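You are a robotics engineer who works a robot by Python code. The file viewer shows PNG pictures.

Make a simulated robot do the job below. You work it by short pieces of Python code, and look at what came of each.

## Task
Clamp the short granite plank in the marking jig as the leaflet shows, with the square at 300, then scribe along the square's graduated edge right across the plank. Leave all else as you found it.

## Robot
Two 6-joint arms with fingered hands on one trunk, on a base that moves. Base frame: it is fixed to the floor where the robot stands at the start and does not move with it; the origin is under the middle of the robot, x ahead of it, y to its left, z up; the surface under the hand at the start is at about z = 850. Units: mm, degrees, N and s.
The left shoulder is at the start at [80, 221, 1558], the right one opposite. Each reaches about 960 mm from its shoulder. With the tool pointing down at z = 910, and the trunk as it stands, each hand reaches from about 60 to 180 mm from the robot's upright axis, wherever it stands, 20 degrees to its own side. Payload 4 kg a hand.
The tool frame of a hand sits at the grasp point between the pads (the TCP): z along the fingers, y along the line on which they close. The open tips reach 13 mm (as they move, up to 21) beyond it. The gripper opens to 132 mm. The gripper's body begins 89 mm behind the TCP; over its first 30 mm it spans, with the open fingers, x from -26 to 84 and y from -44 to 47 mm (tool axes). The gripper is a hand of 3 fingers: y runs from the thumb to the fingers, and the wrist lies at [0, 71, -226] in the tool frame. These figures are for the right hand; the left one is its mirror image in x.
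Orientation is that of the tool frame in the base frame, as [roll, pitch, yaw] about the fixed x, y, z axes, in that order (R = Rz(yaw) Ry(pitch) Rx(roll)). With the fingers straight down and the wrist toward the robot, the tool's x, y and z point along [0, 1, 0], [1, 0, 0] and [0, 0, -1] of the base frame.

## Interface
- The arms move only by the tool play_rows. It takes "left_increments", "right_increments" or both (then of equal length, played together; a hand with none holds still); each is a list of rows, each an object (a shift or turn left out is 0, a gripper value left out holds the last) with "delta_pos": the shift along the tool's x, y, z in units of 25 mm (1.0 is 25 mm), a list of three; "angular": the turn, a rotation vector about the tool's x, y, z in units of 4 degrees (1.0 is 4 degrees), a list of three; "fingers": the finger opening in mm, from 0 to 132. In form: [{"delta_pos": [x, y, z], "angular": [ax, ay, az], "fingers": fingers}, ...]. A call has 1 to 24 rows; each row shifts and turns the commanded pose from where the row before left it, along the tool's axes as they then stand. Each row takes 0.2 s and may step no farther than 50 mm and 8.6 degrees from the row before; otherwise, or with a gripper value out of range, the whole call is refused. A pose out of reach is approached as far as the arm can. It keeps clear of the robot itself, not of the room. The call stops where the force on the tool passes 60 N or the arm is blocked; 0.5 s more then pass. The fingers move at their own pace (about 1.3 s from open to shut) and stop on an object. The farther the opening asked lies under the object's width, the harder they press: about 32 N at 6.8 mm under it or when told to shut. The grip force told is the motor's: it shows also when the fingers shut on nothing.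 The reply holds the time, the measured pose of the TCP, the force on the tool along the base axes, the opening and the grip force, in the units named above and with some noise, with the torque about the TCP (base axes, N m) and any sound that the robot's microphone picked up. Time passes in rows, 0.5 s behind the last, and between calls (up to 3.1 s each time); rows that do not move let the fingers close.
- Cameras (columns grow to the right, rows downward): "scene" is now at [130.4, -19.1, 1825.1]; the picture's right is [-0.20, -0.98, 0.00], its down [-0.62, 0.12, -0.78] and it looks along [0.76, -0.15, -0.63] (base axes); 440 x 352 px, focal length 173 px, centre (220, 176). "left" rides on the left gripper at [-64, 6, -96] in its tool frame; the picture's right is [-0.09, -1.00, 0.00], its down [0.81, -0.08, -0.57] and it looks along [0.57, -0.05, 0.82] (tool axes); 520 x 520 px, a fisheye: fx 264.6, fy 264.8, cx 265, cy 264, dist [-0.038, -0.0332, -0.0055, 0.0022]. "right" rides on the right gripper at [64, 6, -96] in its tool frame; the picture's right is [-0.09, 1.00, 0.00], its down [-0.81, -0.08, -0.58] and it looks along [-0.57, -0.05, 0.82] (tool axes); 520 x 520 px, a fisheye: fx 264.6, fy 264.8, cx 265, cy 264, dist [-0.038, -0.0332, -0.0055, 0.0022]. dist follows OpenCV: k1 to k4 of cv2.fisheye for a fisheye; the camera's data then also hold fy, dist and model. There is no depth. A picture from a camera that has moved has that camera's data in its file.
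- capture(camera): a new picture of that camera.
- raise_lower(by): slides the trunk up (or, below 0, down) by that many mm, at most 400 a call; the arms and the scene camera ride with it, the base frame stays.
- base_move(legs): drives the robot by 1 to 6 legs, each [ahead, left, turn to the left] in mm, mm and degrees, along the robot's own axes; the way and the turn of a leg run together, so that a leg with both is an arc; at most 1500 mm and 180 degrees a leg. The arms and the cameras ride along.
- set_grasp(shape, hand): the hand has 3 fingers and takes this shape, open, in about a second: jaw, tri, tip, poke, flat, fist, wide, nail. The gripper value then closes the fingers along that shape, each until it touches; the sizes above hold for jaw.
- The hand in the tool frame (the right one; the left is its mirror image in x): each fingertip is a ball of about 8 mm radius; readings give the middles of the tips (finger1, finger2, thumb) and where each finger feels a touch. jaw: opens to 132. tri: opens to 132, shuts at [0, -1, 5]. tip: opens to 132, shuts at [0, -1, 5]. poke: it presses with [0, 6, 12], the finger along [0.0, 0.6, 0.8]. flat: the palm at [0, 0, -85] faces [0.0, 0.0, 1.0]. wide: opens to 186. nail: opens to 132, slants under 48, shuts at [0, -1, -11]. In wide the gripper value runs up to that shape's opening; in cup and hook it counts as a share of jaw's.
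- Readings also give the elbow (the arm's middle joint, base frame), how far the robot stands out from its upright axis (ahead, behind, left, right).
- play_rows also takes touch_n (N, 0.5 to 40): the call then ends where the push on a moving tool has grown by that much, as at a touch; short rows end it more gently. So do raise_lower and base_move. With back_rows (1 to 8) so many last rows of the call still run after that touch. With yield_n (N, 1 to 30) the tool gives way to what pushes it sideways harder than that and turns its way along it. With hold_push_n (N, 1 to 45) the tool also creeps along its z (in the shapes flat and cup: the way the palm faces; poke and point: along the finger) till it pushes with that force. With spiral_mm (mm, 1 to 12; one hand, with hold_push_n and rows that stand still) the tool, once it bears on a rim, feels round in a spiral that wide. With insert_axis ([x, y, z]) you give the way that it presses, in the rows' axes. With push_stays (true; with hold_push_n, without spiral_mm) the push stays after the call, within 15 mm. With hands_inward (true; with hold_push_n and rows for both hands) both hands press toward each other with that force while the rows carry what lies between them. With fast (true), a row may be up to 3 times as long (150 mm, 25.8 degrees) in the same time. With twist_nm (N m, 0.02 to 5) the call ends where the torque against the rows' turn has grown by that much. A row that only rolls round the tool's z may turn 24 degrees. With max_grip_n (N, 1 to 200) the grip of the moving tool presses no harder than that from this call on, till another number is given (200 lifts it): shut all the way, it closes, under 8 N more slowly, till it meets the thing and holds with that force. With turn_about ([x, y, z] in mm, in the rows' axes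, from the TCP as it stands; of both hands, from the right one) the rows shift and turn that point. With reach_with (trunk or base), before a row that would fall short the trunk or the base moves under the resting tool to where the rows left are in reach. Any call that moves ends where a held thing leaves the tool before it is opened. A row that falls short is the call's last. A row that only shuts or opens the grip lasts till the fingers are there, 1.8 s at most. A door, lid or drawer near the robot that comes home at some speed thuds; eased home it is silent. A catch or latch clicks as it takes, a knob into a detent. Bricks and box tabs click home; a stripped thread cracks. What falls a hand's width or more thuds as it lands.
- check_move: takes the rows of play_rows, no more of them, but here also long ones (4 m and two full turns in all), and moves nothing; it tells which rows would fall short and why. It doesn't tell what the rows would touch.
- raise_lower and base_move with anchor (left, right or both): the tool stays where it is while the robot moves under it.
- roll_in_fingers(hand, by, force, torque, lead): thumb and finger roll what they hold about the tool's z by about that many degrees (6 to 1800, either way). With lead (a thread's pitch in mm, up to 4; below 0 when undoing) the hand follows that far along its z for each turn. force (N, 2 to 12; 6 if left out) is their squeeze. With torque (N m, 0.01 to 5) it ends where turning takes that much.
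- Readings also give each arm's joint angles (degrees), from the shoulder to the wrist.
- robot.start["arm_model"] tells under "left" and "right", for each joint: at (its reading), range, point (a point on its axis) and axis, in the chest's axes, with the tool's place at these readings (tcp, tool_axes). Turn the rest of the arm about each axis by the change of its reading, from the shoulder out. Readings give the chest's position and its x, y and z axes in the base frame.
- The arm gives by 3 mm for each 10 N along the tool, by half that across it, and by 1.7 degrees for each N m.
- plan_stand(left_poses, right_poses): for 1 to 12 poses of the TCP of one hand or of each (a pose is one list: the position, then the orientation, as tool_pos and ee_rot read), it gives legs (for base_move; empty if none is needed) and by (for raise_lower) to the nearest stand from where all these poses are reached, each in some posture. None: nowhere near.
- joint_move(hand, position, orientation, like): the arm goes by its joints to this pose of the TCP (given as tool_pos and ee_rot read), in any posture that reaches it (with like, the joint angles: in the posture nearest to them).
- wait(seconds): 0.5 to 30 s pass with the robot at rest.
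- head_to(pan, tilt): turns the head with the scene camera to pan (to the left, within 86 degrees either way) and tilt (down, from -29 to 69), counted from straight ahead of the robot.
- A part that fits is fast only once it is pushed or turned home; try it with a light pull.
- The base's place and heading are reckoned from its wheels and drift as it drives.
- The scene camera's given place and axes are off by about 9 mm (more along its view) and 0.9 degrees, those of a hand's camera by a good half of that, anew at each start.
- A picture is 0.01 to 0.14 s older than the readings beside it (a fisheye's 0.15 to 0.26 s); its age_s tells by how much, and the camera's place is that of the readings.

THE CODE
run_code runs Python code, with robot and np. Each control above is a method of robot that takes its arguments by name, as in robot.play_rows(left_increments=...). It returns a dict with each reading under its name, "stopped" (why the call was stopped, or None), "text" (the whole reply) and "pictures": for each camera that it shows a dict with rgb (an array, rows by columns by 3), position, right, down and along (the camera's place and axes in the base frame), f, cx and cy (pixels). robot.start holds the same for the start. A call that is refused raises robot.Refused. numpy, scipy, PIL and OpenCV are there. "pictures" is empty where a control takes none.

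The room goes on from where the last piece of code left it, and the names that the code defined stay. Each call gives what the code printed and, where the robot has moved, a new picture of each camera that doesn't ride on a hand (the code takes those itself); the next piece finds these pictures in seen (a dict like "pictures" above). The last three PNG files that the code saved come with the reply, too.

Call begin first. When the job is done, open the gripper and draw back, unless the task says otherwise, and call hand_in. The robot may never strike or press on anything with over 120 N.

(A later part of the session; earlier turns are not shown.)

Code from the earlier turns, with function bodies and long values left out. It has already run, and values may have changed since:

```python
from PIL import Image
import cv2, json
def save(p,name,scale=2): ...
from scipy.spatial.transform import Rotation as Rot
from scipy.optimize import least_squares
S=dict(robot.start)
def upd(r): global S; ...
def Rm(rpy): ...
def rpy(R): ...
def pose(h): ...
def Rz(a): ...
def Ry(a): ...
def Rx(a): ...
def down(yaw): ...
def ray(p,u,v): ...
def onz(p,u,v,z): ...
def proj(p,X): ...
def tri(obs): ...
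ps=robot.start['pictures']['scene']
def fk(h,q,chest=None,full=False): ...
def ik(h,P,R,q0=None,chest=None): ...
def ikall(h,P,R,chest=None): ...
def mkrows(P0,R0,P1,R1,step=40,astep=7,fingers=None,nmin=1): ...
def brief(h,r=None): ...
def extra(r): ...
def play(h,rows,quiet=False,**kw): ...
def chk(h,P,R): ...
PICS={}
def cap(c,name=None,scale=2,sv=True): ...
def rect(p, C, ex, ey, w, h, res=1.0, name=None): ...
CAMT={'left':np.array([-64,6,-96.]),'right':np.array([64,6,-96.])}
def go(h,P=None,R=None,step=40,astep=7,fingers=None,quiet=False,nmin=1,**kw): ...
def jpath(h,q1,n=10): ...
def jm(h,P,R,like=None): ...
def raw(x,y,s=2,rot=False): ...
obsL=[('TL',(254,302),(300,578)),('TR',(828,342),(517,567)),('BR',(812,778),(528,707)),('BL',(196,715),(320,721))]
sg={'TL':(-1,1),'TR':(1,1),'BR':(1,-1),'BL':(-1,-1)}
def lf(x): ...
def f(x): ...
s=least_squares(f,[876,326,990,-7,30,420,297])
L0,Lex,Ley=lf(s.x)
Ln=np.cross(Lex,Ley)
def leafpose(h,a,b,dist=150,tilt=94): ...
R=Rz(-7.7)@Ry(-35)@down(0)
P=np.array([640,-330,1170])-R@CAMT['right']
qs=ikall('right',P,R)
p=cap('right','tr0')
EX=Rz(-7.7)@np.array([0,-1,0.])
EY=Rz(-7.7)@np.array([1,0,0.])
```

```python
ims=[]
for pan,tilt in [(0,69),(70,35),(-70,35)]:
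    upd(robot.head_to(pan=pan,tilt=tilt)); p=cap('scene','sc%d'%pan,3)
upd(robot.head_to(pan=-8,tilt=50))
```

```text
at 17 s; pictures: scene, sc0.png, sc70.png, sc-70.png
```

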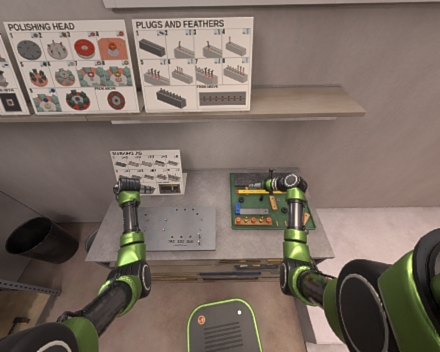

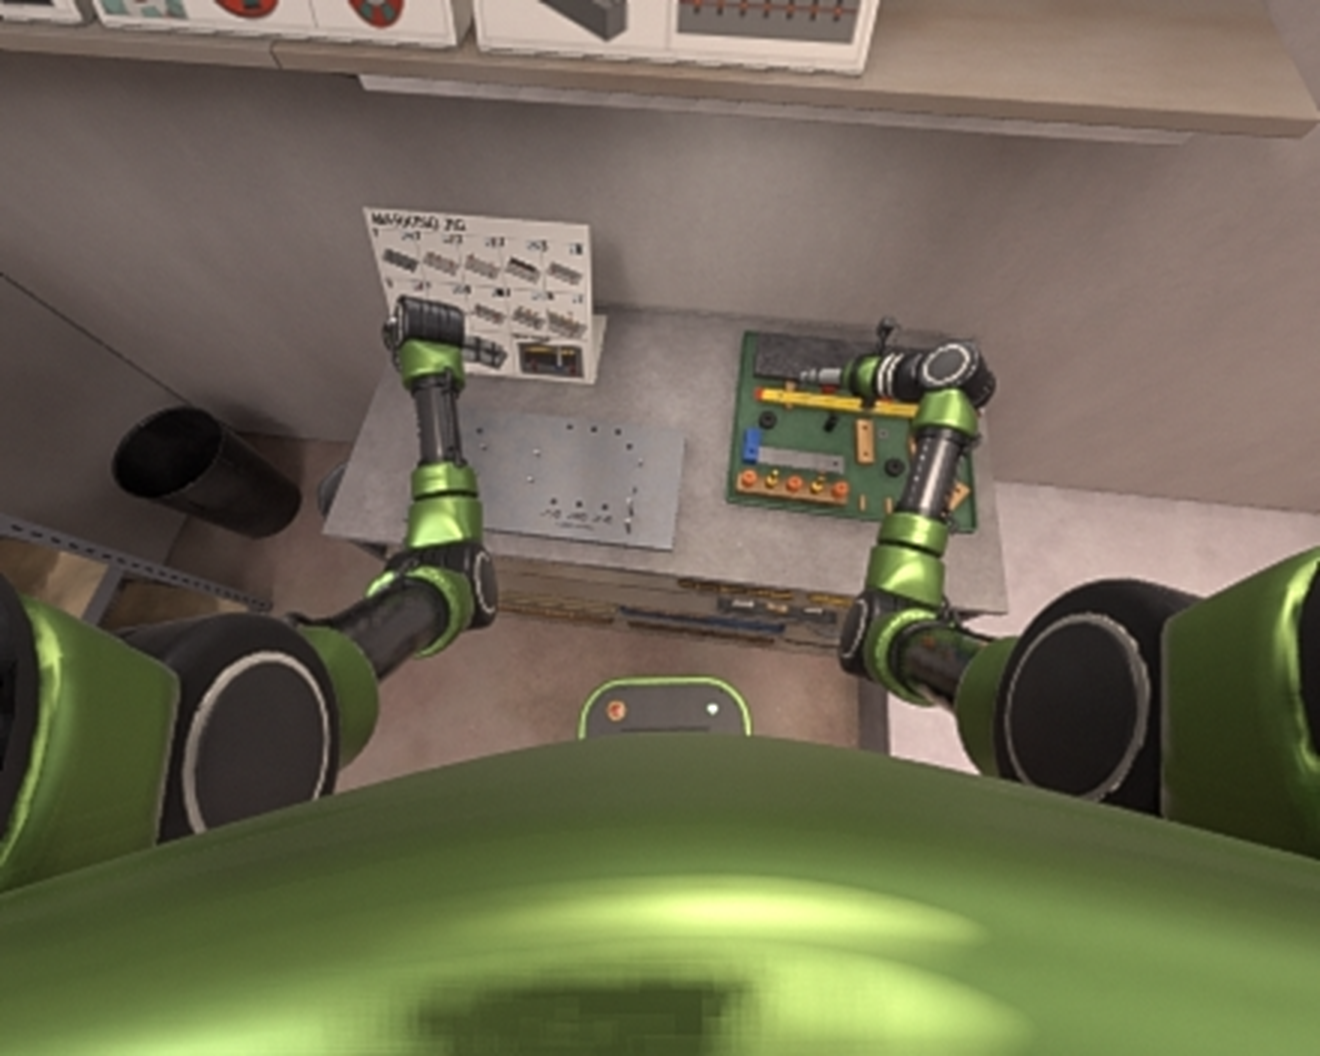

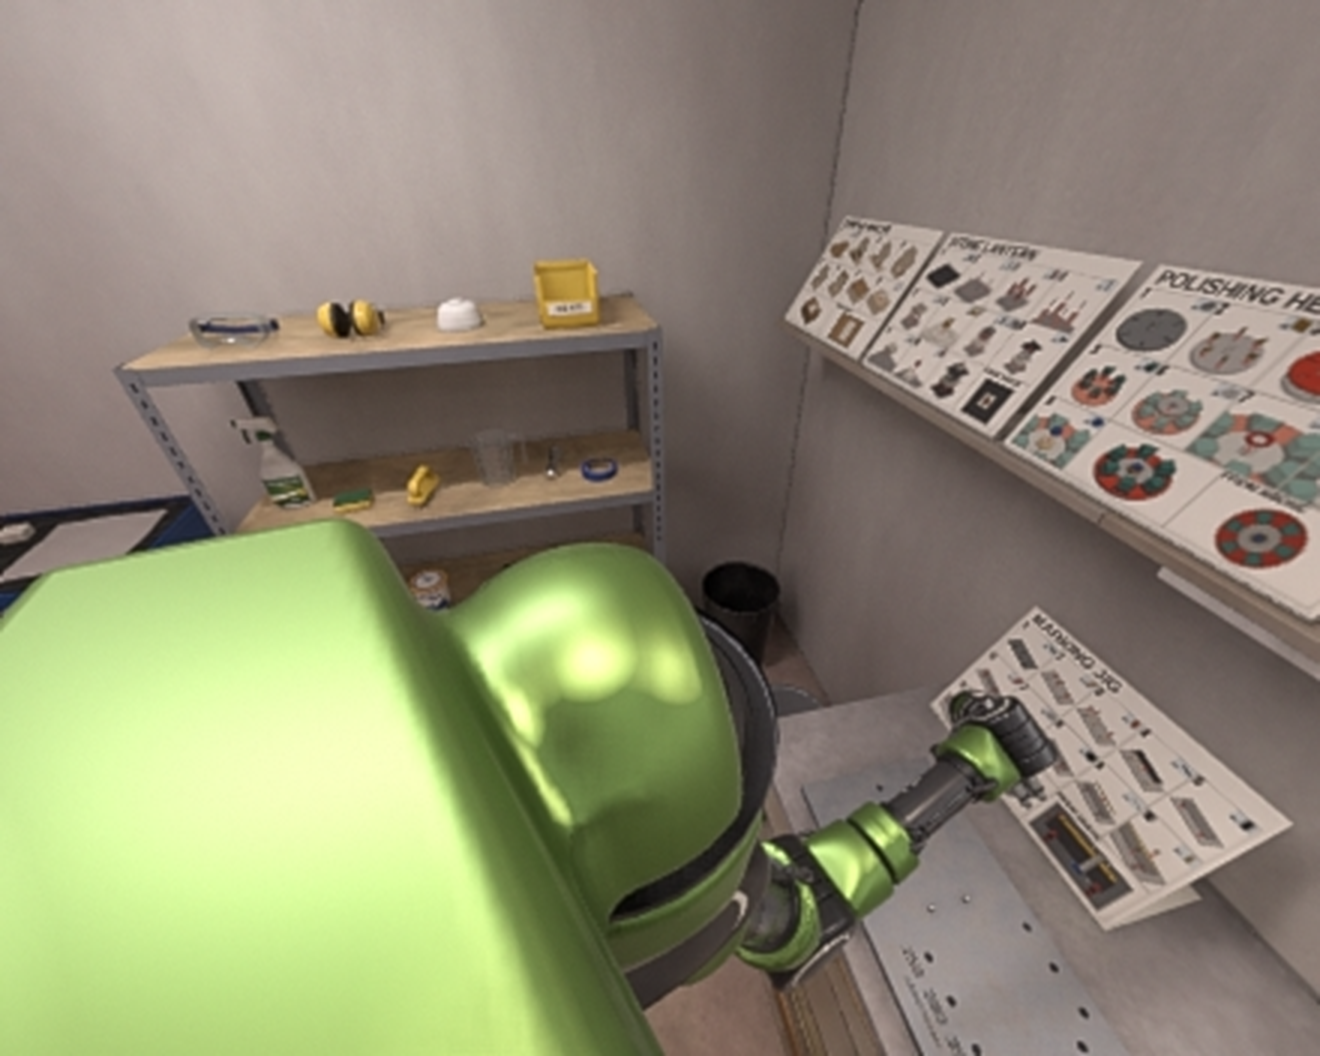

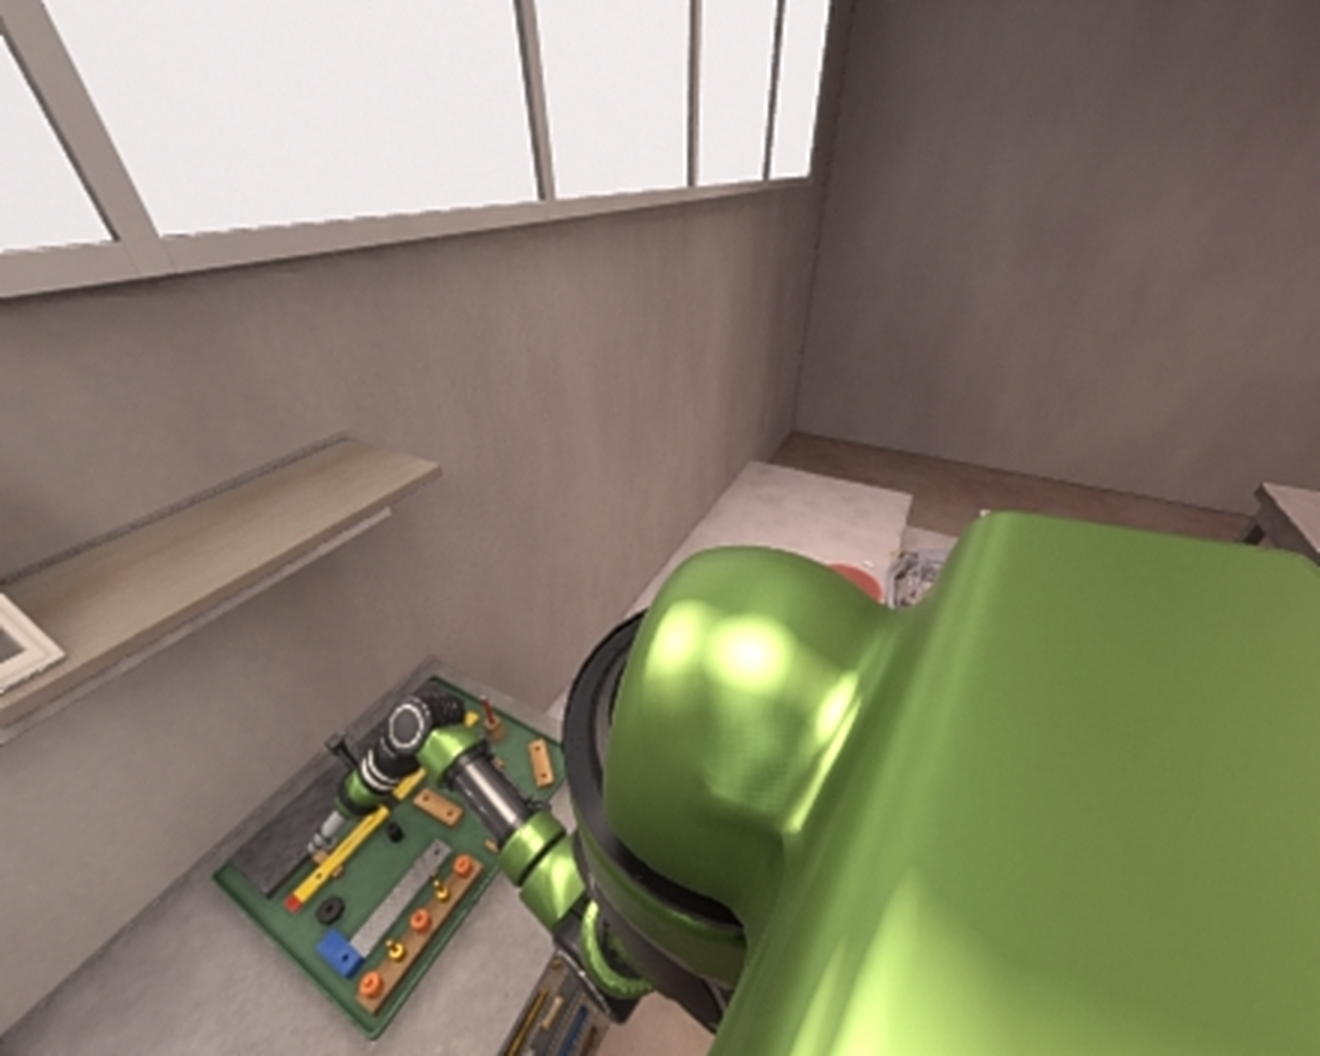

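```python
d=ray(ps,955/3,378/3);o=ps['position'];n=Rz(-8.5)@np.array([1,0,0.]);t=(np.array([910,-721,850])-o)@n/(d@n);Sb=o+t*d;print(Sb,onz(ps,1030/3,450/3,Sb[2]),onz(ps,400/3,472/3,Sb[2]))
p=PICS['sc0'];print(onz(p,322/3,535/3,850),onz(p,1008/3,612/3,850))
for z in (200,300,400): print(z,onz(p,665/3,678/3,z),onz(p,700/3,636/3,z))
r=upd(robot.raise_lower(by=-150,anchor='both'));brief('left');brief('right');extra(r);print(S['chest position'],S['left_elbow'],S['right_elbow'])
```

```text
[ 909.73 -722.8  1443.78] [ 661.25 -667.49 1443.78] [ 778.35  205.57 1443.78]
[442.66 646.08 850.  ] [ 291.64 -630.59  850.  ]
200 [234.66 -15.   200.  ] [ 356.85 -121.36  200.  ]
300 [225.87 -14.07 300.  ] [ 340.34 -113.72  300.  ]
400 [217.07 -13.14 400.  ] [ 323.83 -106.07  400.  ]
left t 20.0 pos [715.3, 352.6, 1063.3] rot [180.0, -32.0, -6.8] F [-0.8, -1.3, -0.4] T [-0.01, 0.0, 0.0] w 132.0 gf 0.2 q [8.6, 27.6, 0.0, 97.1, -30.9, -84.5, -101.9] stop None
right t 20.0 pos [644.0, -324.7, 1055.6] rot [-179.9, -35.2, -8.0] F [0.1, 0.4, -0.2] T [0.05, -0.02, -0.02] w 132.1 gf 0.0 q [20.3, 18.4, 0.0, 108.8, 47.1, -98.3, 84.2] stop None
[3.5, 0.2, 1407.0] [285.2, 251.4, 1094.9] [225.3, -274.7, 1063.7]
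at 20 s; pictures: scene
```

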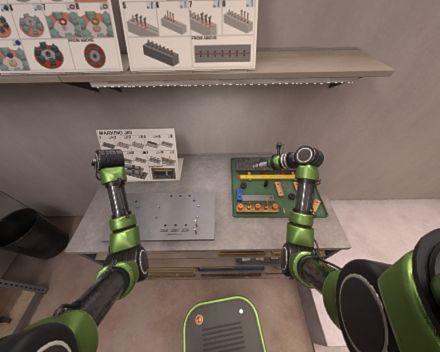

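```python
R=Ry(-80)@down(180);P=np.array([700,260,1100]);qs=ikall('left',P,R);print(qs);jpath('left',qs[0],8)
```

```text
[array([ 15.34,   7.23,   0.  , 105.82,  67.4 , -62.56,  37.5 ]), array([  15.36,    7.25,    0.  ,  105.79, -112.58,   62.58, -142.52])]
[ 711.  353. 1066.] [ 0.53 -0.06 -0.85] wrist [ 582.  297. 1256.] elbow [ 283.  252. 1093.]
[ 735.  307. 1069.] [ 0.72 -0.28 -0.64] wrist [ 570.  304. 1237.] elbow [ 267.  253. 1083.]
[ 748.  274. 1086.] [ 0.84 -0.39 -0.38] wrist [ 556.  310. 1219.] elbow [ 250.  253. 1073.]
[ 751.  258. 1107.] [ 0.92 -0.37 -0.13] wrist [ 542.  315. 1201.] elbow [ 232.  252. 1065.]
[ 746.  257. 1122.] [ 0.97 -0.25  0.04] wrist [ 527.  320. 1185.] elbow [ 215.  251. 1057.]
[ 735.  264. 1125.] [ 0.99 -0.1   0.07] wrist [ 511.  324. 1169.] elbow [ 197.  249. 1051.]
[ 720.  267. 1116.] [ 1.    0.01 -0.02] wrist [ 495.  328. 1153.] elbow [ 178.  247. 1045.]
[ 700.  260. 1100.] [ 0.98  0.   -0.17] wrist [ 478.  331. 1139.] elbow [ 160.  244. 1040.]
at 20 s; pictures: none, as the robot has not moved
```

```python
jm('left',P,R,qs[0])
def base():
    return np.array(S['robot x, y, heading'],float)
def bmove(legs,**kw):
    r=upd(robot.base_move(legs=[[float(a) for a in l] for l in legs],**kw));print('base',base(),'stop',r['stopped']);extra(r);return r
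bmove([[0,0,-7.9]])
bmove([[30,150,0]])
brief('left');brief('right')
for a,b in [(-130,70),(0,70),(130,70),(-130,-10),(130,-70),(-130,-70)]:
    P,R=leafpose('left',a,b,160,90);print(P,(P-L0)@Ln,ikall('left',P,R)[:1])
```

```text
Traceback (most recent call last):
  File "code15", line 2, in <module>
    jm('left',P,R,qs[0])
    ~~^^^^^^^^^^^^^^^^^^
  File "code7", line 4, in jm
    r=upd(robot.joint_move(hand=h,position=[float(x) for x in P],orientation=[float(x) for x in rpy(R)],**kw)); brief(h); extra(r); return r
          ~~~~~~~~~~~~~~~~^^^^^^^^^^^^^^^^^^^^^^^^^^^^^^^^^^^^^^^^^^^^^^^^^^^^^^^^^^^^^^^^^^^^^^^^^^^^^^^^^^^
Refused: it found no way there; nothing moved
at 20 s; pictures: scene
```

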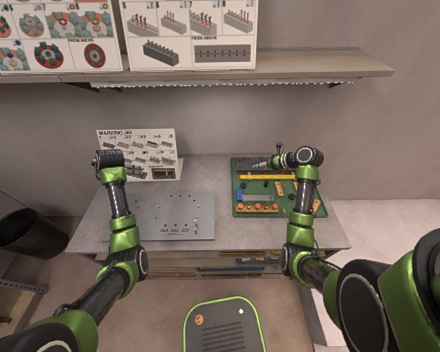

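```python
def jrows(h,q1,step=40,astep=7,Pend=None,Rend=None):
    q0=np.array(S[h+'_joint angles']);P0,R0=pose(h);pf,Rf=fk(h,q0);pe,Re=fk(h,q1)
    off0=P0-pf; off1=off0 if Pend is None else Pend-pe
    for n in range(1,200):
        ps_=[fk(h,q0+(q1-q0)*t) for t in np.linspace(0,1,n+1)]
        ps_=[(p+off0+(off1-off0)*i/n,T) for i,(p,T) in enumerate(ps_)]
        ps_[0]=(P0,R0)
        if Rend is not None: ps_[-1]=(ps_[-1][0],Rend)
        if all(np.linalg.norm(a[0]-b[0])<=step and np.degrees(Rot.from_matrix(a[1].T@b[1]).magnitude())<=astep for a,b in zip(ps_,ps_[1:])): break
    rows=[]
    for a,b in zip(ps_,ps_[1:]):
        U,_,V=np.linalg.svd(a[1]);A=U@V
        rows+=mkrows(a[0],A,b[0],b[1],1e9,1e9)
    return rows
rows=jrows('left',qs[0],60,12,P,R);print(len(rows));print(robot.check_move(left_increments=rows)['text'])
```

```text
18
every row is in reach
left fingertips at the last pose, as now bent (base frame): [[707.0, 335.0, 1110.0], [703.0, 335.0, 1087.0], [703.0, 186.0, 1099.0]]
at 20 s; pictures: scene
```

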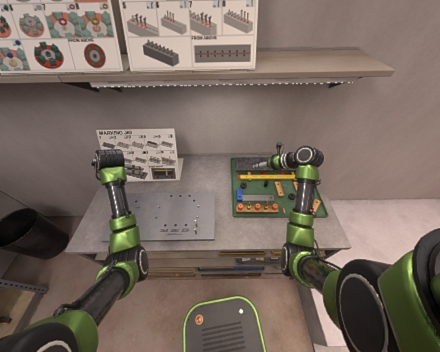

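```python
def playall(h,rows,quiet=False,**kw):
    for i in range(0,len(rows),24):
        r=play(h,rows[i:i+24],quiet=quiet or i+24<len(rows),**kw)
        if 'out of reach' in r['text']: raise RuntimeError('short')
        if r['stopped']:
            if 'touch_n' not in kw and 'twist_nm' not in kw: raise RuntimeError('stopped: '+str(r['stopped']))
            break
    return r
def jgo(h,P,R,q1=None,step=35,astep=7,**kw):
    if q1 is None:
        q1,e=ik(h,P,R)
        if e>2: raise RuntimeError('no ik %s %s'%(q1,e))
    return playall(h,jrows(h,q1,step,astep,np.array(P,float),R),**kw)
jgo('left',P,R,qs[0])
def base():
    return np.array(S['robot x, y, heading'],float)
def bmove(legs,**kw):
    r=upd(robot.base_move(legs=[[float(a) for a in l] for l in legs],**kw));print('base',base(),'stop',r['stopped']);extra(r);return r
bmove([[0,0,-7.9]])
bmove([[30,150,0]])
brief('left');brief('right')
for a,b in [(-130,70),(0,70),(130,70),(-130,-10),(130,-70),(-130,-70)]:
    P,R=leafpose('left',a,b,160,90);print(P,(P-L0)@Ln,ikall('left',P,R)[:1])
```

```text
> left joints allow a turn about the tool's z of: [200.0, -130.0]
left t 27.8 pos [700.0, 260.4, 1099.0] rot [179.7, 79.8, 179.3] F [0.0, 0.7, 0.6] T [-0.07, 0.03, -0.03] w 132.0 gf 0.1 q [15.8, 6.6, 0.0, 106.5, 67.8, -63.3, 37.2] stop None
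   > left joints allow a turn about the tool's z of: [250.0, -90.0]
base [ 1.  -2.5 -7.7] stop None
base [ 49.2 144.8  -7.9] stop None
left t 31.3 pos [777.7, 307.6, 1098.9] rot [179.5, 79.9, 171.3] F [0.3, 0.7, -0.4] T [-0.01, -0.03, -0.03] w 132.0 gf 0.1 q [15.9, 6.7, 0.0, 106.4, 67.9, -63.4, 37.1] stop None
right t 31.3 pos [642.3, -265.2, 1054.7] rot [-179.7, -35.1, -15.9] F [0.0, 0.2, 0.7] T [0.03, 0.01, 0.01] w 132.1 gf 0.0 q [20.3, 18.4, 0.0, 108.7, 47.0, -98.2, 84.1] stop None
[ 893.53  460.76 1061.79] 44.746118892888965 [array([ 29.51,  30.41,   0.  ,  58.6 ,  90.34, -69.41,  -0.95])]
[ 876.04  331.94 1061.79] 44.746118892888994 [array([ 16.75,  20.81,   0.  ,  73.72,  86.99, -56.77,   5.53])]
[ 858.54  203.12 1061.79] 44.746118892889015 [array([  2.07,  17.22,   0.  ,  78.98,  83.11, -42.34,   9.35])]
[852.7  466.3  993.22] 44.74611889288898 [array([ 31.71,  25.86,   0.  ,  54.33,  93.21, -71.88, -10.22])]
[787.08 212.83 941.79] 44.74611889288906 [array([  2.41,   8.1 ,   0.  ,  71.02, 101.66, -43.41, -15.8 ])]
[822.08 470.46 941.79] 44.746118892889 [array([ 33.56,  24.23,   0.  ,  47.82,  95.2 , -74.27, -18.57])]
at 31 s; pictures: scene
```

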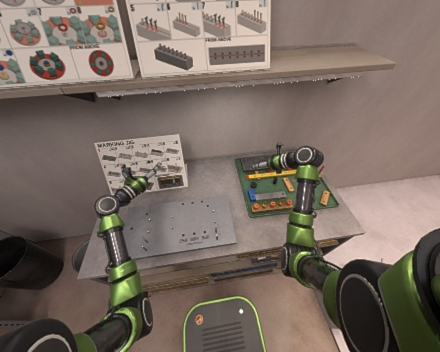

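```python
def leafview(name,a,b,w=230,hh=130,dist=165,tilt=92,h='left',n=4):
    P,R=leafpose(h,a,b,dist,tilt);go(h,P,R,step=20,astep=5,quiet=True);upd(robot.wait(seconds=0.5));brief(h)
    ims=[]
    for i in range(n):
        p=cap(h,name,sv=False);ims.append(p['rgb'].astype(float))
    p['rgb']=np.mean(ims,0).astype(np.uint8)
    im=rect(p,L0+a*Lex+b*Ley,Lex,Ley,w,hh,0.18)
    im=cv2.addWeighted(im,1.8,cv2.GaussianBlur(im,(0,0),4),-0.8,0)
    Image.fromarray(im).save(name+'.png')
leafview('lfA',-90,70)
leafview('lfB',100,70)
```

```text
> left joints allow a turn about the tool's z of: [230.0, -90.0]
left t 34.6 pos [885.5, 423.2, 1069.1] rot [-3.1, 88.2, -10.8] F [-0.5, 0.1, -0.7] T [0.01, 0.02, 0.02] w 132.0 gf 0.0 q [26.3, 25.3, 0.0, 67.4, 90.6, -66.1, 1.1] stop None
   > left joints allow a turn about the tool's z of: [250.0, -70.0]
left t 38.1 pos [860.4, 233.7, 1064.6] rot [5.2, 87.8, -2.4] F [0.5, 0.3, 0.8] T [0.0, -0.02, -0.02] w 132.0 gf 0.0 q [5.6, 16.1, 0.0, 80.3, 86.1, -45.5, 5.5] stop None
at 38 s; pictures: scene, lfA.png, lfB.png
```

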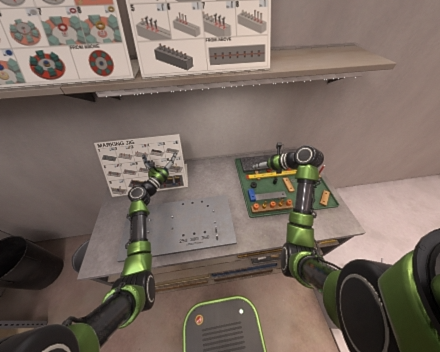

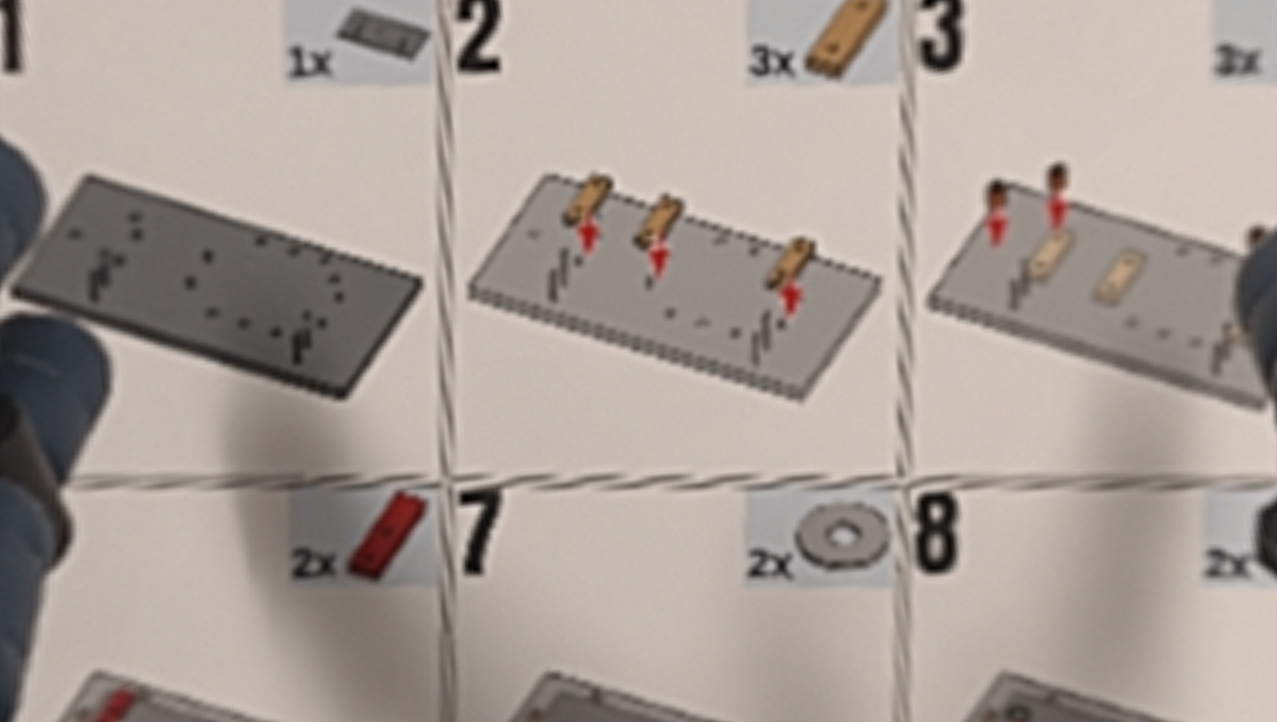

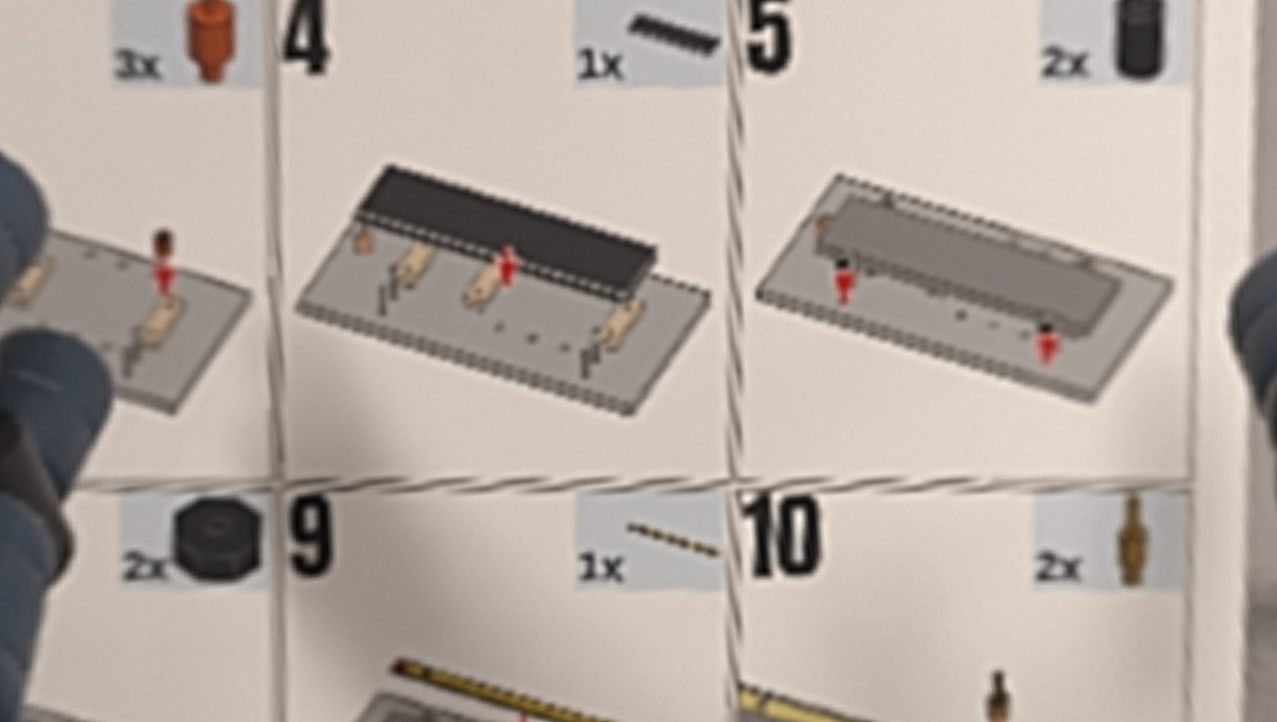

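```python
leafview('lfC',110,-60,w=200,hh=190,dist=160)
leafview('lfD',-20,-60,w=200,hh=190,dist=160)
leafview('lfE',-130,-55,w=180,hh=190,dist=160)
```

```text
> left joints allow a turn about the tool's z of: [250.0, -60.0]
   > the left forearm leant on something, up to 11 N
left t 40.6 pos [796.7, 229.1, 958.3] rot [-3.3, 87.7, -11.1] F [-1.1, 0.0, 0.0] T [-0.03, 0.01, 0.0] w 132.0 gf 0.1 q [4.9, 8.3, 0.0, 72.2, 102.1, -46.0, -16.6] stop None
   > left joints allow a turn about the tool's z of: [250.0, -60.0]
   > the left forearm leant on something, up to 47 N
   > hardest press of base, trunk or arm so far: 45 N
   > stops so far: 1
   > stopped in row 3 (left hand): the arm was blocked (forearm on something outside); the commanded pose is now the measured one
Traceback (most recent call last):
  File "code19", line 3, in <module>
    leafview('lfD',-20,-60,w=200,hh=190,dist=160)
    ~~~~~~~~^^^^^^^^^^^^^^^^^^^^^^^^^^^^^^^^^^^^^
  File "code18", line 3, in leafview
    P,R=leafpose(h,a,b,dist,tilt);go(h,P,R,step=20,astep=5,quiet=True);upd(robot.wait(seconds=0.5));brief(h)
                                  ~~^^^^^^^^^^^^^^^^^^^^^^^^^^^^^^^^^^
  File "code5", line 11, in go
    if 'touch_n' not in kw and 'twist_nm' not in kw: raise RuntimeError('stopped: '+str(r['stopped']))
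                                                     ^^^^^^^^^^^^^^^^^^^^^^^^^^^^^^^^^^^^^^^^^^^^^^^^^
RuntimeError: stopped: stopped in row 3 (left hand): the arm was blocked (forearm on something outside); the commanded pose is now the measured one
at 42 s; hardest press of base, trunk or arm so far: 45 N; pictures: scene, lfC.png
```

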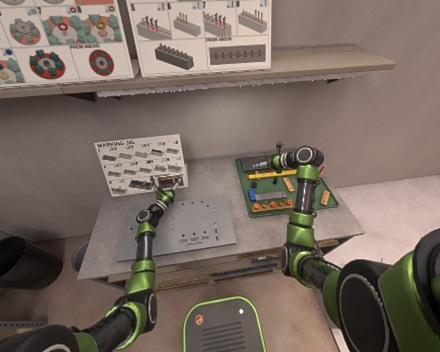

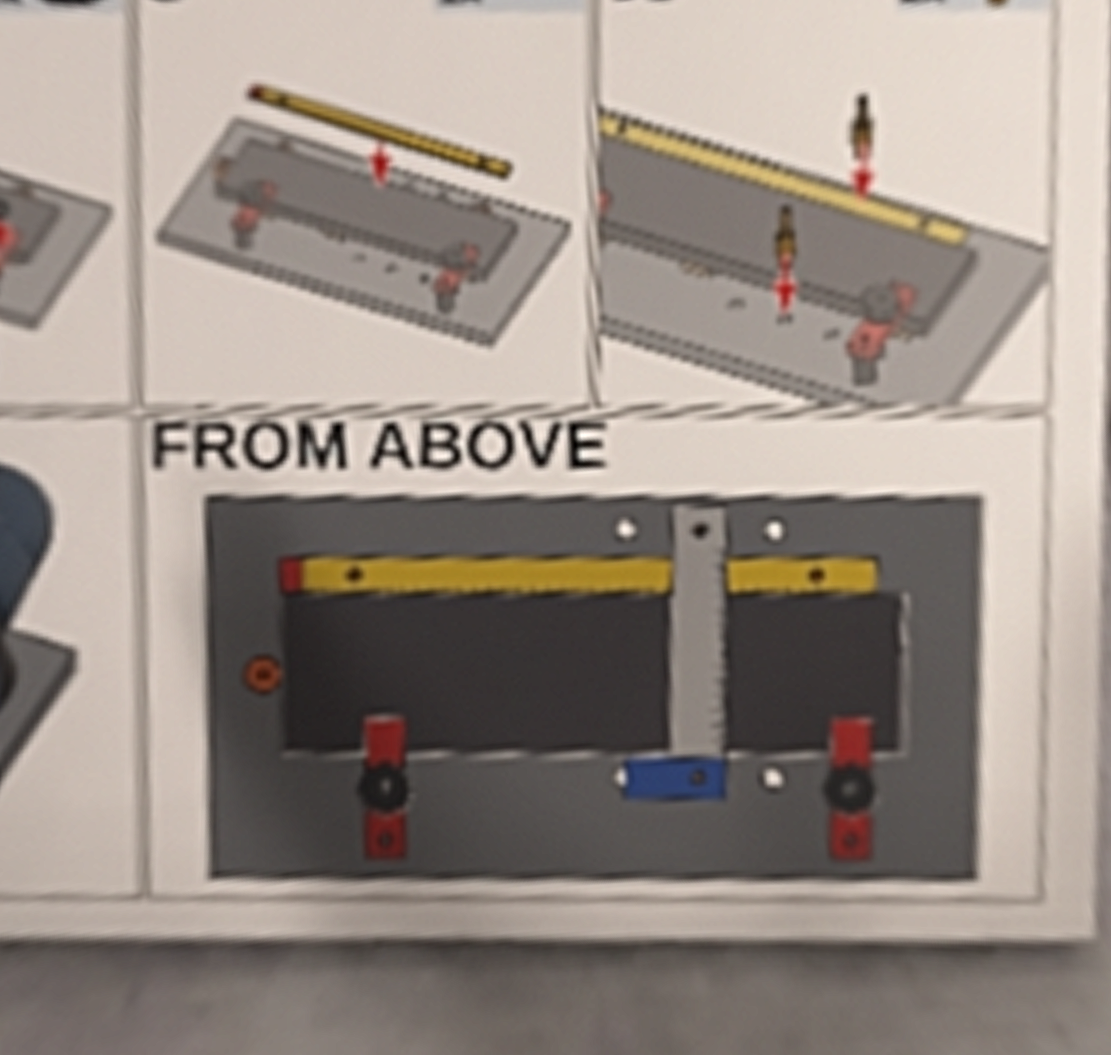

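```python
brief('left');p,T,pts=fk('left',S['left_joint angles'],full=True);print(np.round(pts))
P,R=pose('left');go('left',P+[-10,0,100],R,step=20)
upd(robot.head_to(pan=10,tilt=55));p=cap('scene','sc1',3)
print(S['chest position'])
```

```text
left t 42.4 pos [800.7, 228.9, 967.9] rot [-2.2, 87.8, -10.8] F [-0.2, 1.2, -0.6] T [0.04, 0.04, -0.04] w 132.0 gf 0.1 q [5.2, 8.5, 0.0, 73.9, 99.8, -46.7, -13.7] stop stopped in row 3 (left hand): the arm was blocked (forearm on something outside); the commanded pose is now the measured one
[[ 158.  353. 1512.]
 [ 158.  353. 1409.]
 [ 175.  352. 1297.]
 [ 251.  348. 1043.]
 [ 355.  343.  991.]
 [ 585.  332.  961.]
 [ 631.  280.  963.]]
left t 44.0 pos [792.0, 229.4, 1067.2] rot [0.4, 87.8, -8.2] F [0.6, -0.7, -0.6] T [-0.02, -0.02, 0.0] w 132.0 gf 0.0 q [5.3, 5.7, 0.0, 94.0, 83.1, -46.4, 10.3] stop None
   > left joints allow a turn about the tool's z of: [260.0, -70.0]
   > hardest press of base, trunk or arm so far: 45 N
   > stops so far: 1
[53.2, 143.7, 1409.0]
at 45 s; hardest press of base, trunk or arm so far: 45 N; pictures: scene, sc1.png
```

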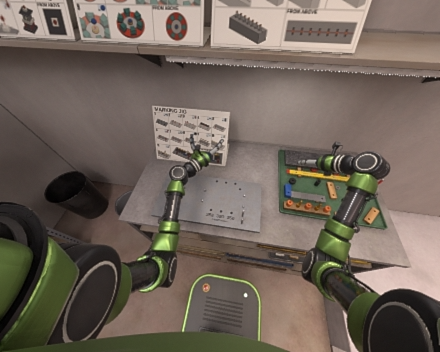

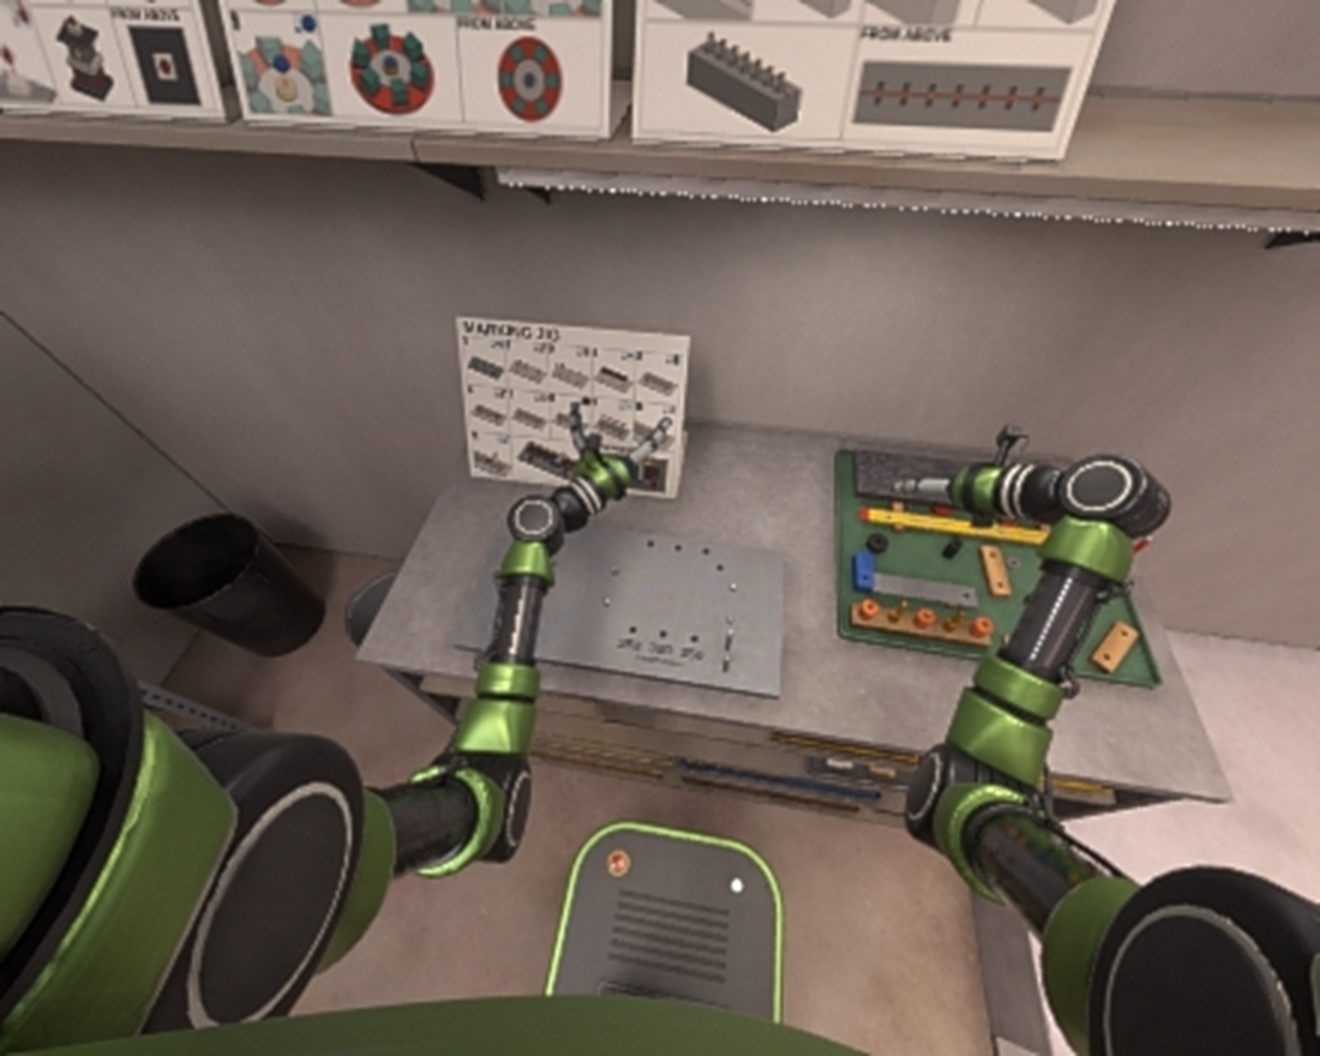

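```python
def armz(h,P,R):
    q,e=ik(h,P,R);p,T,pts=fk(h,q,full=True);return e,np.round(pts[3]),np.round(pts[4]),np.round(pts[5]),np.round(pts[6]),q
for a,b in [(-20,-45),(-130,-45)]:
    P,R=leafpose('left',a,b,165,68);print(P,(P-L0)@Ln,armz('left',P,R))
```

```text
[785.1  364.46 934.49] 60.164972038571634 (np.float64(3.8219266384419685e-13), array([ 255.,  377., 1046.]), array([ 362.,  405., 1012.]), array([ 587.,  463., 1019.]), array([631., 411., 999.]), array([ 22.31,   9.67,   0.  ,  82.09,  70.81, -65.98,  24.35]))
[799.91 473.46 934.49] 60.16497203857165 (np.float64(4.280239986644338e-13), array([ 296.,  421., 1066.]), array([ 394.,  469., 1025.]), array([ 602.,  572., 1019.]), array([645., 520., 999.]), array([ 34.18,  18.43,   0.  ,  70.05,  73.17, -76.27,  17.19]))
at 45 s; hardest press of base, trunk or arm so far: 45 N; pictures: none, as the robot has not moved
```

```python
def leafview(name,a,b,w=230,hh=130,dist=165,tilt=92,h='left',n=4,db=0):
    P,R=leafpose(h,a,b,dist,tilt);go(h,P,R,step=20,astep=5,quiet=True);upd(robot.wait(seconds=0.5));brief(h)
    ims=[]
    for i in range(n):
        p=cap(h,name,sv=False);ims.append(p['rgb'].astype(float))
    p['rgb']=np.mean(ims,0).astype(np.uint8)
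    im=rect(p,L0+a*Lex+(b+db)*Ley,Lex,Ley,w,hh,0.18)
    im=cv2.addWeighted(im,1.8,cv2.GaussianBlur(im,(0,0),4),-0.8,0)
    Image.fromarray(im).save(name+'.png')
leafview('lfD',-30,-35,w=200,hh=190,dist=155,tilt=68,db=-20)
leafview('lfE',-140,-35,w=170,hh=190,dist=155,tilt=68,db=-20)
```

```text
> left joints allow a turn about the tool's z of: [240.0, -100.0]
   > hardest press of base, trunk or arm so far: 45 N
   > stops so far: 1
left t 48.3 pos [797.5, 372.1, 936.9] rot [-179.2, 68.0, 173.1] F [-0.7, -0.5, 0.1] T [-0.01, 0.0, 0.0] w 132.0 gf 0.1 q [23.0, 11.4, 0.0, 80.4, 71.2, -66.7, 24.1] stop None
   > left joints allow a turn about the tool's z of: [200.0, -120.0]
   > hardest press of base, trunk or arm so far: 45 N
   > stops so far: 1
left t 51.0 pos [816.3, 479.2, 940.1] rot [179.3, 67.9, 171.7] F [-0.6, 0.7, -0.5] T [-0.01, -0.01, -0.02] w 132.0 gf 0.1 q [34.1, 20.7, 0.0, 68.2, 72.9, -76.3, 17.5] stop None
at 51 s; hardest press of base, trunk or arm so far: 45 N; pictures: scene, lfD.png, lfE.png
```

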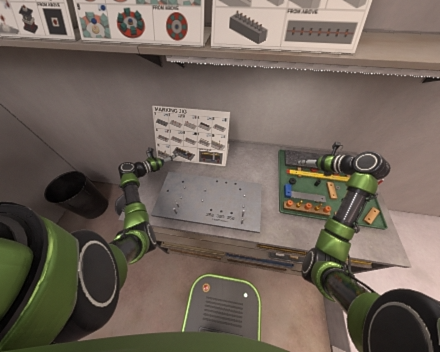

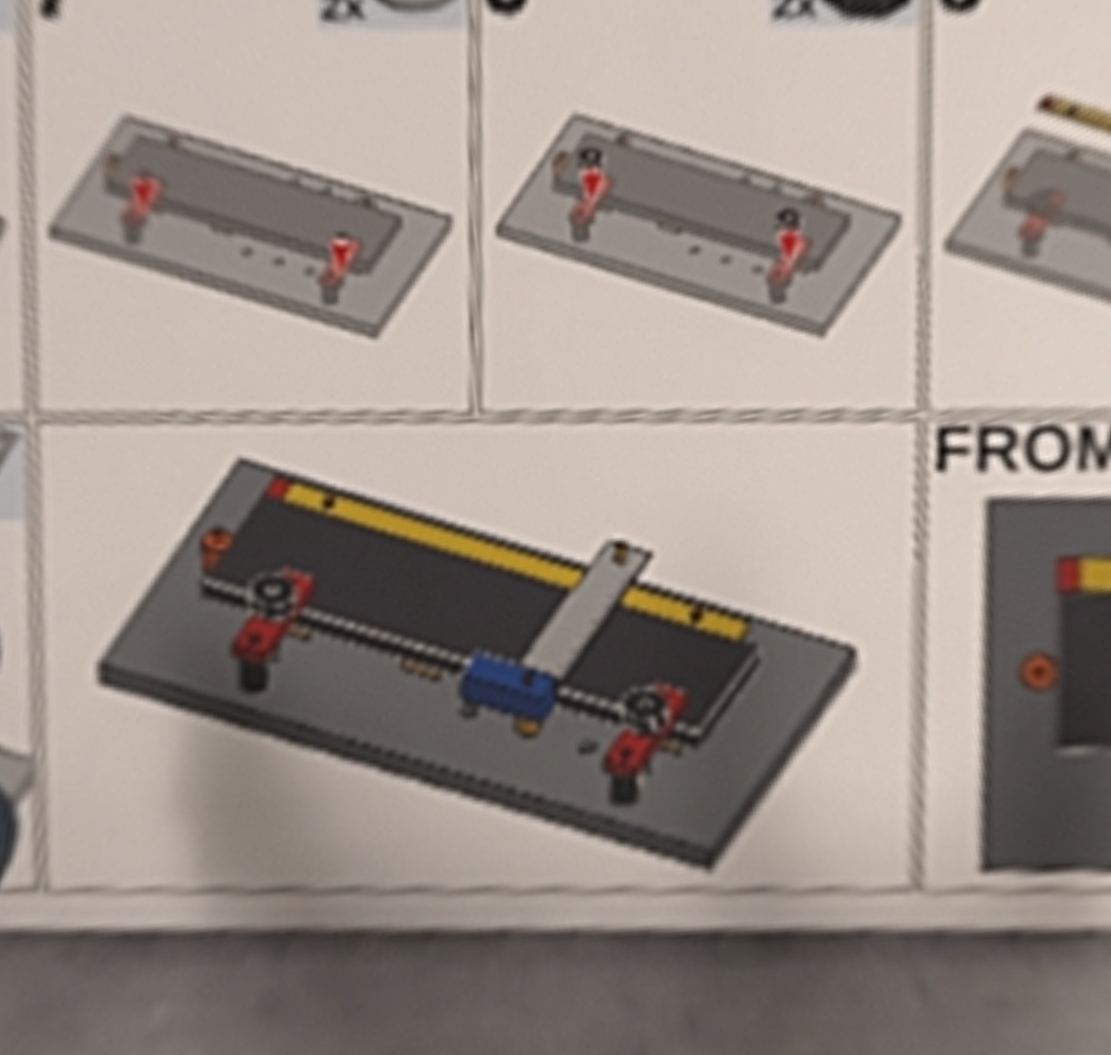

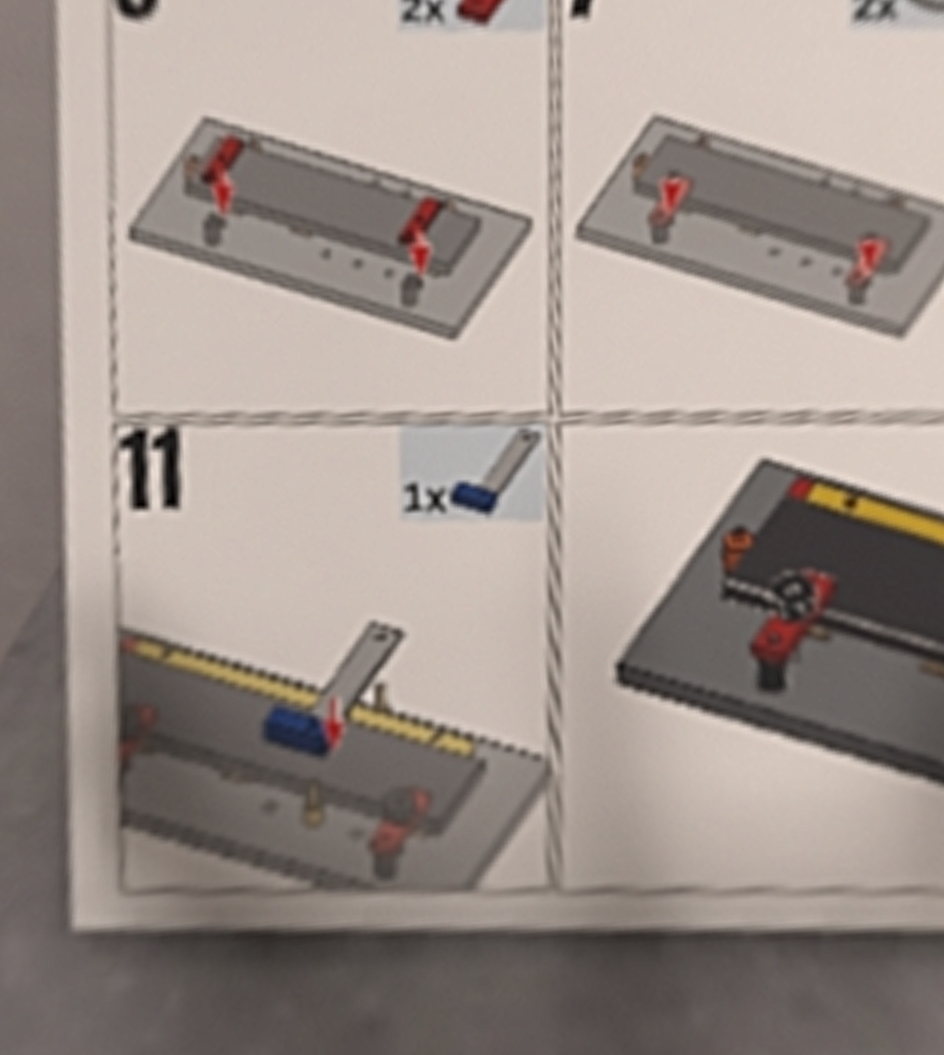

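```python
def extra(r):
    known=set(robot.start.keys())|{'stops so far','hardest press of base, trunk or arm so far'}
    for l in r['text'].split('\n'):
        if l.split(':')[0] not in known and 'joints allow' not in l: print('   >',l)
        if l.startswith('hardest') and '45 N' not in l: print('   >>>',l)
P,R=pose('left');go('left',P+[-60,20,150],R,step=30)
R=Rz(10)@Ry(-55)@down(180);P=np.array([600,520,1090]);print(armz('left',P,R))
TH=-8.5
def look(h,C,yaw,tilt=35,roll=0):
    # camera at C; tool heading yaw; tilt so that the camera looks down
    R=down(yaw)@Ry(tilt if h=='right' else -tilt)@Rx(roll)
    return np.array(C,float)-R@CAMT[h],R
P2,R2=look('right',[580,100,1100],TH);print(R2@np.array([-.57,-.05,.82]),P2,armz('right',P2,R2))
```

```text
left t 52.8 pos [755.8, 497.6, 1090.2] rot [179.2, 67.7, 171.6] F [-0.4, 0.2, 0.6] T [0.0, 0.01, 0.02] w 132.0 gf 0.1 q [39.4, 16.4, 0.0, 100.0, 71.1, -90.0, 42.1] stop None
(np.float64(4.852127912600424e-13), array([ 182.,  373., 1034.]), array([ 266.,  443., 1073.]), array([ 406.,  558., 1219.]), array([ 457.,  521., 1189.]), array([ 47.4 ,  -0.98,   0.  , 129.99,  60.71, -95.67,  65.24]))
[ 0.01  0.05 -1.  ] [583.5  105.54 984.65] (np.float64(3.654906310111406e-13), array([ 150.,  -63., 1037.]), array([ 256.,  -21., 1057.]), array([ 445.,   55., 1169.]), array([ 482.,   95., 1126.]), array([-29.68,   2.94,   0.  , 116.02,  20.59, -71.89, 109.36]))
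at 53 s; hardest press of base, trunk or arm so far: 45 N; pictures: scene
```

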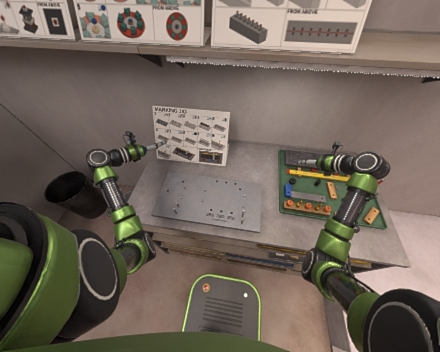

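```python
jgo('left',P,R)
r=upd(robot.raise_lower(by=110));extra(r);brief('left');brief('right')
bmove([[0,100,0]])
P2,R2=look('right',[580,100,1110],TH);print(armz('right',P2,R2))
jgo('right',P2,R2);upd(robot.wait(seconds=0.5))
def shot(h,name,n=3,sv=True,scale=2):
    r=upd(robot.wait(seconds=0.5));ims=[];Ps=[];Rs=[]
    for i in range(n):
        p=robot.capture(camera=h)['pictures'][h];ims.append(p['rgb'].astype(float));Ps.append(p['position']);Rs.append(np.array([p['right'],p['down'],p['along']]).T)
    p=dict(p);p['rgb']=np.mean(ims,0).round().astype(np.uint8)
    p['Ps']=Ps;p['Rs']=Rs
    p['position']=np.mean(Ps,0);M=Rot.from_matrix(Rs).mean().as_matrix();p['right'],p['down'],p['along']=M.T
    p['tool']=pose(h);p['hand']=h;p['base']=base();p['q']=list(S[h+'_joint angles']);p['tips']=S[h+'_fingertips']
    PICS[name]=p
    if sv: save(p,name+'.png',scale)
    return p
p=shot('right','j0')
P,R=p['tool']
for a,b in zip(p['Ps'],p['Rs']): print(R.T@(a-P),(R.T@b).T.round(4).ravel())
```

```text
left t 54.3 pos [596.1, 521.4, 1089.8] rot [-179.6, 55.2, -169.7] F [-0.3, 0.3, -0.1] T [-0.01, 0.03, -0.02] w 132.0 gf 0.1 q [48.6, -1.4, 0.0, 130.5, 61.8, -96.2, 64.8] stop None
left t 56.2 pos [595.8, 522.3, 1198.8] rot [-179.6, 55.2, -169.7] F [0.0, 0.8, 0.7] T [0.03, -0.02, 0.0] w 132.0 gf 0.2 q [48.7, -1.5, 0.0, 130.6, 61.8, -96.2, 64.8] stop None
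right t 56.2 pos [641.6, -264.6, 1163.7] rot [-179.9, -35.0, -15.9] F [-0.1, -0.1, 1.2] T [-0.03, -0.01, 0.01] w 132.1 gf 0.0 q [20.3, 18.5, 0.0, 108.3, 47.0, -98.1, 83.9] stop None
base [ 62.2 242.8  -7.8] stop None
(np.float64(2.7636984472832926e-13), array([ 106.,   14., 1141.]), array([ 220.,   28., 1128.]), array([ 445.,   55., 1179.]), array([ 482.,   95., 1136.]), array([-14.62,  -6.46,   0.  , 109.11,  34.11, -63.9 ,  87.87]))
right t 61.7 pos [585.9, 103.8, 996.7] rot [-179.8, -35.1, -8.7] F [-0.2, 0.7, -0.3] T [0.0, 0.01, -0.02] w 132.1 gf 0.0 q [-14.2, -6.7, 0.0, 109.8, 34.3, -64.2, 87.8] stop None
[ 63.62   5.75 -96.48] [-0.09  1.   -0.   -0.81 -0.08 -0.58 -0.57 -0.05  0.82]
[ 63.62   5.75 -96.48] [-0.09  1.   -0.   -0.81 -0.08 -0.58 -0.57 -0.05  0.82]
[ 63.62   5.75 -96.48] [-0.09  1.   -0.   -0.81 -0.08 -0.58 -0.57 -0.05  0.82]
at 63 s; hardest press of base, trunk or arm so far: 45 N; pictures: scene, j0.png
```

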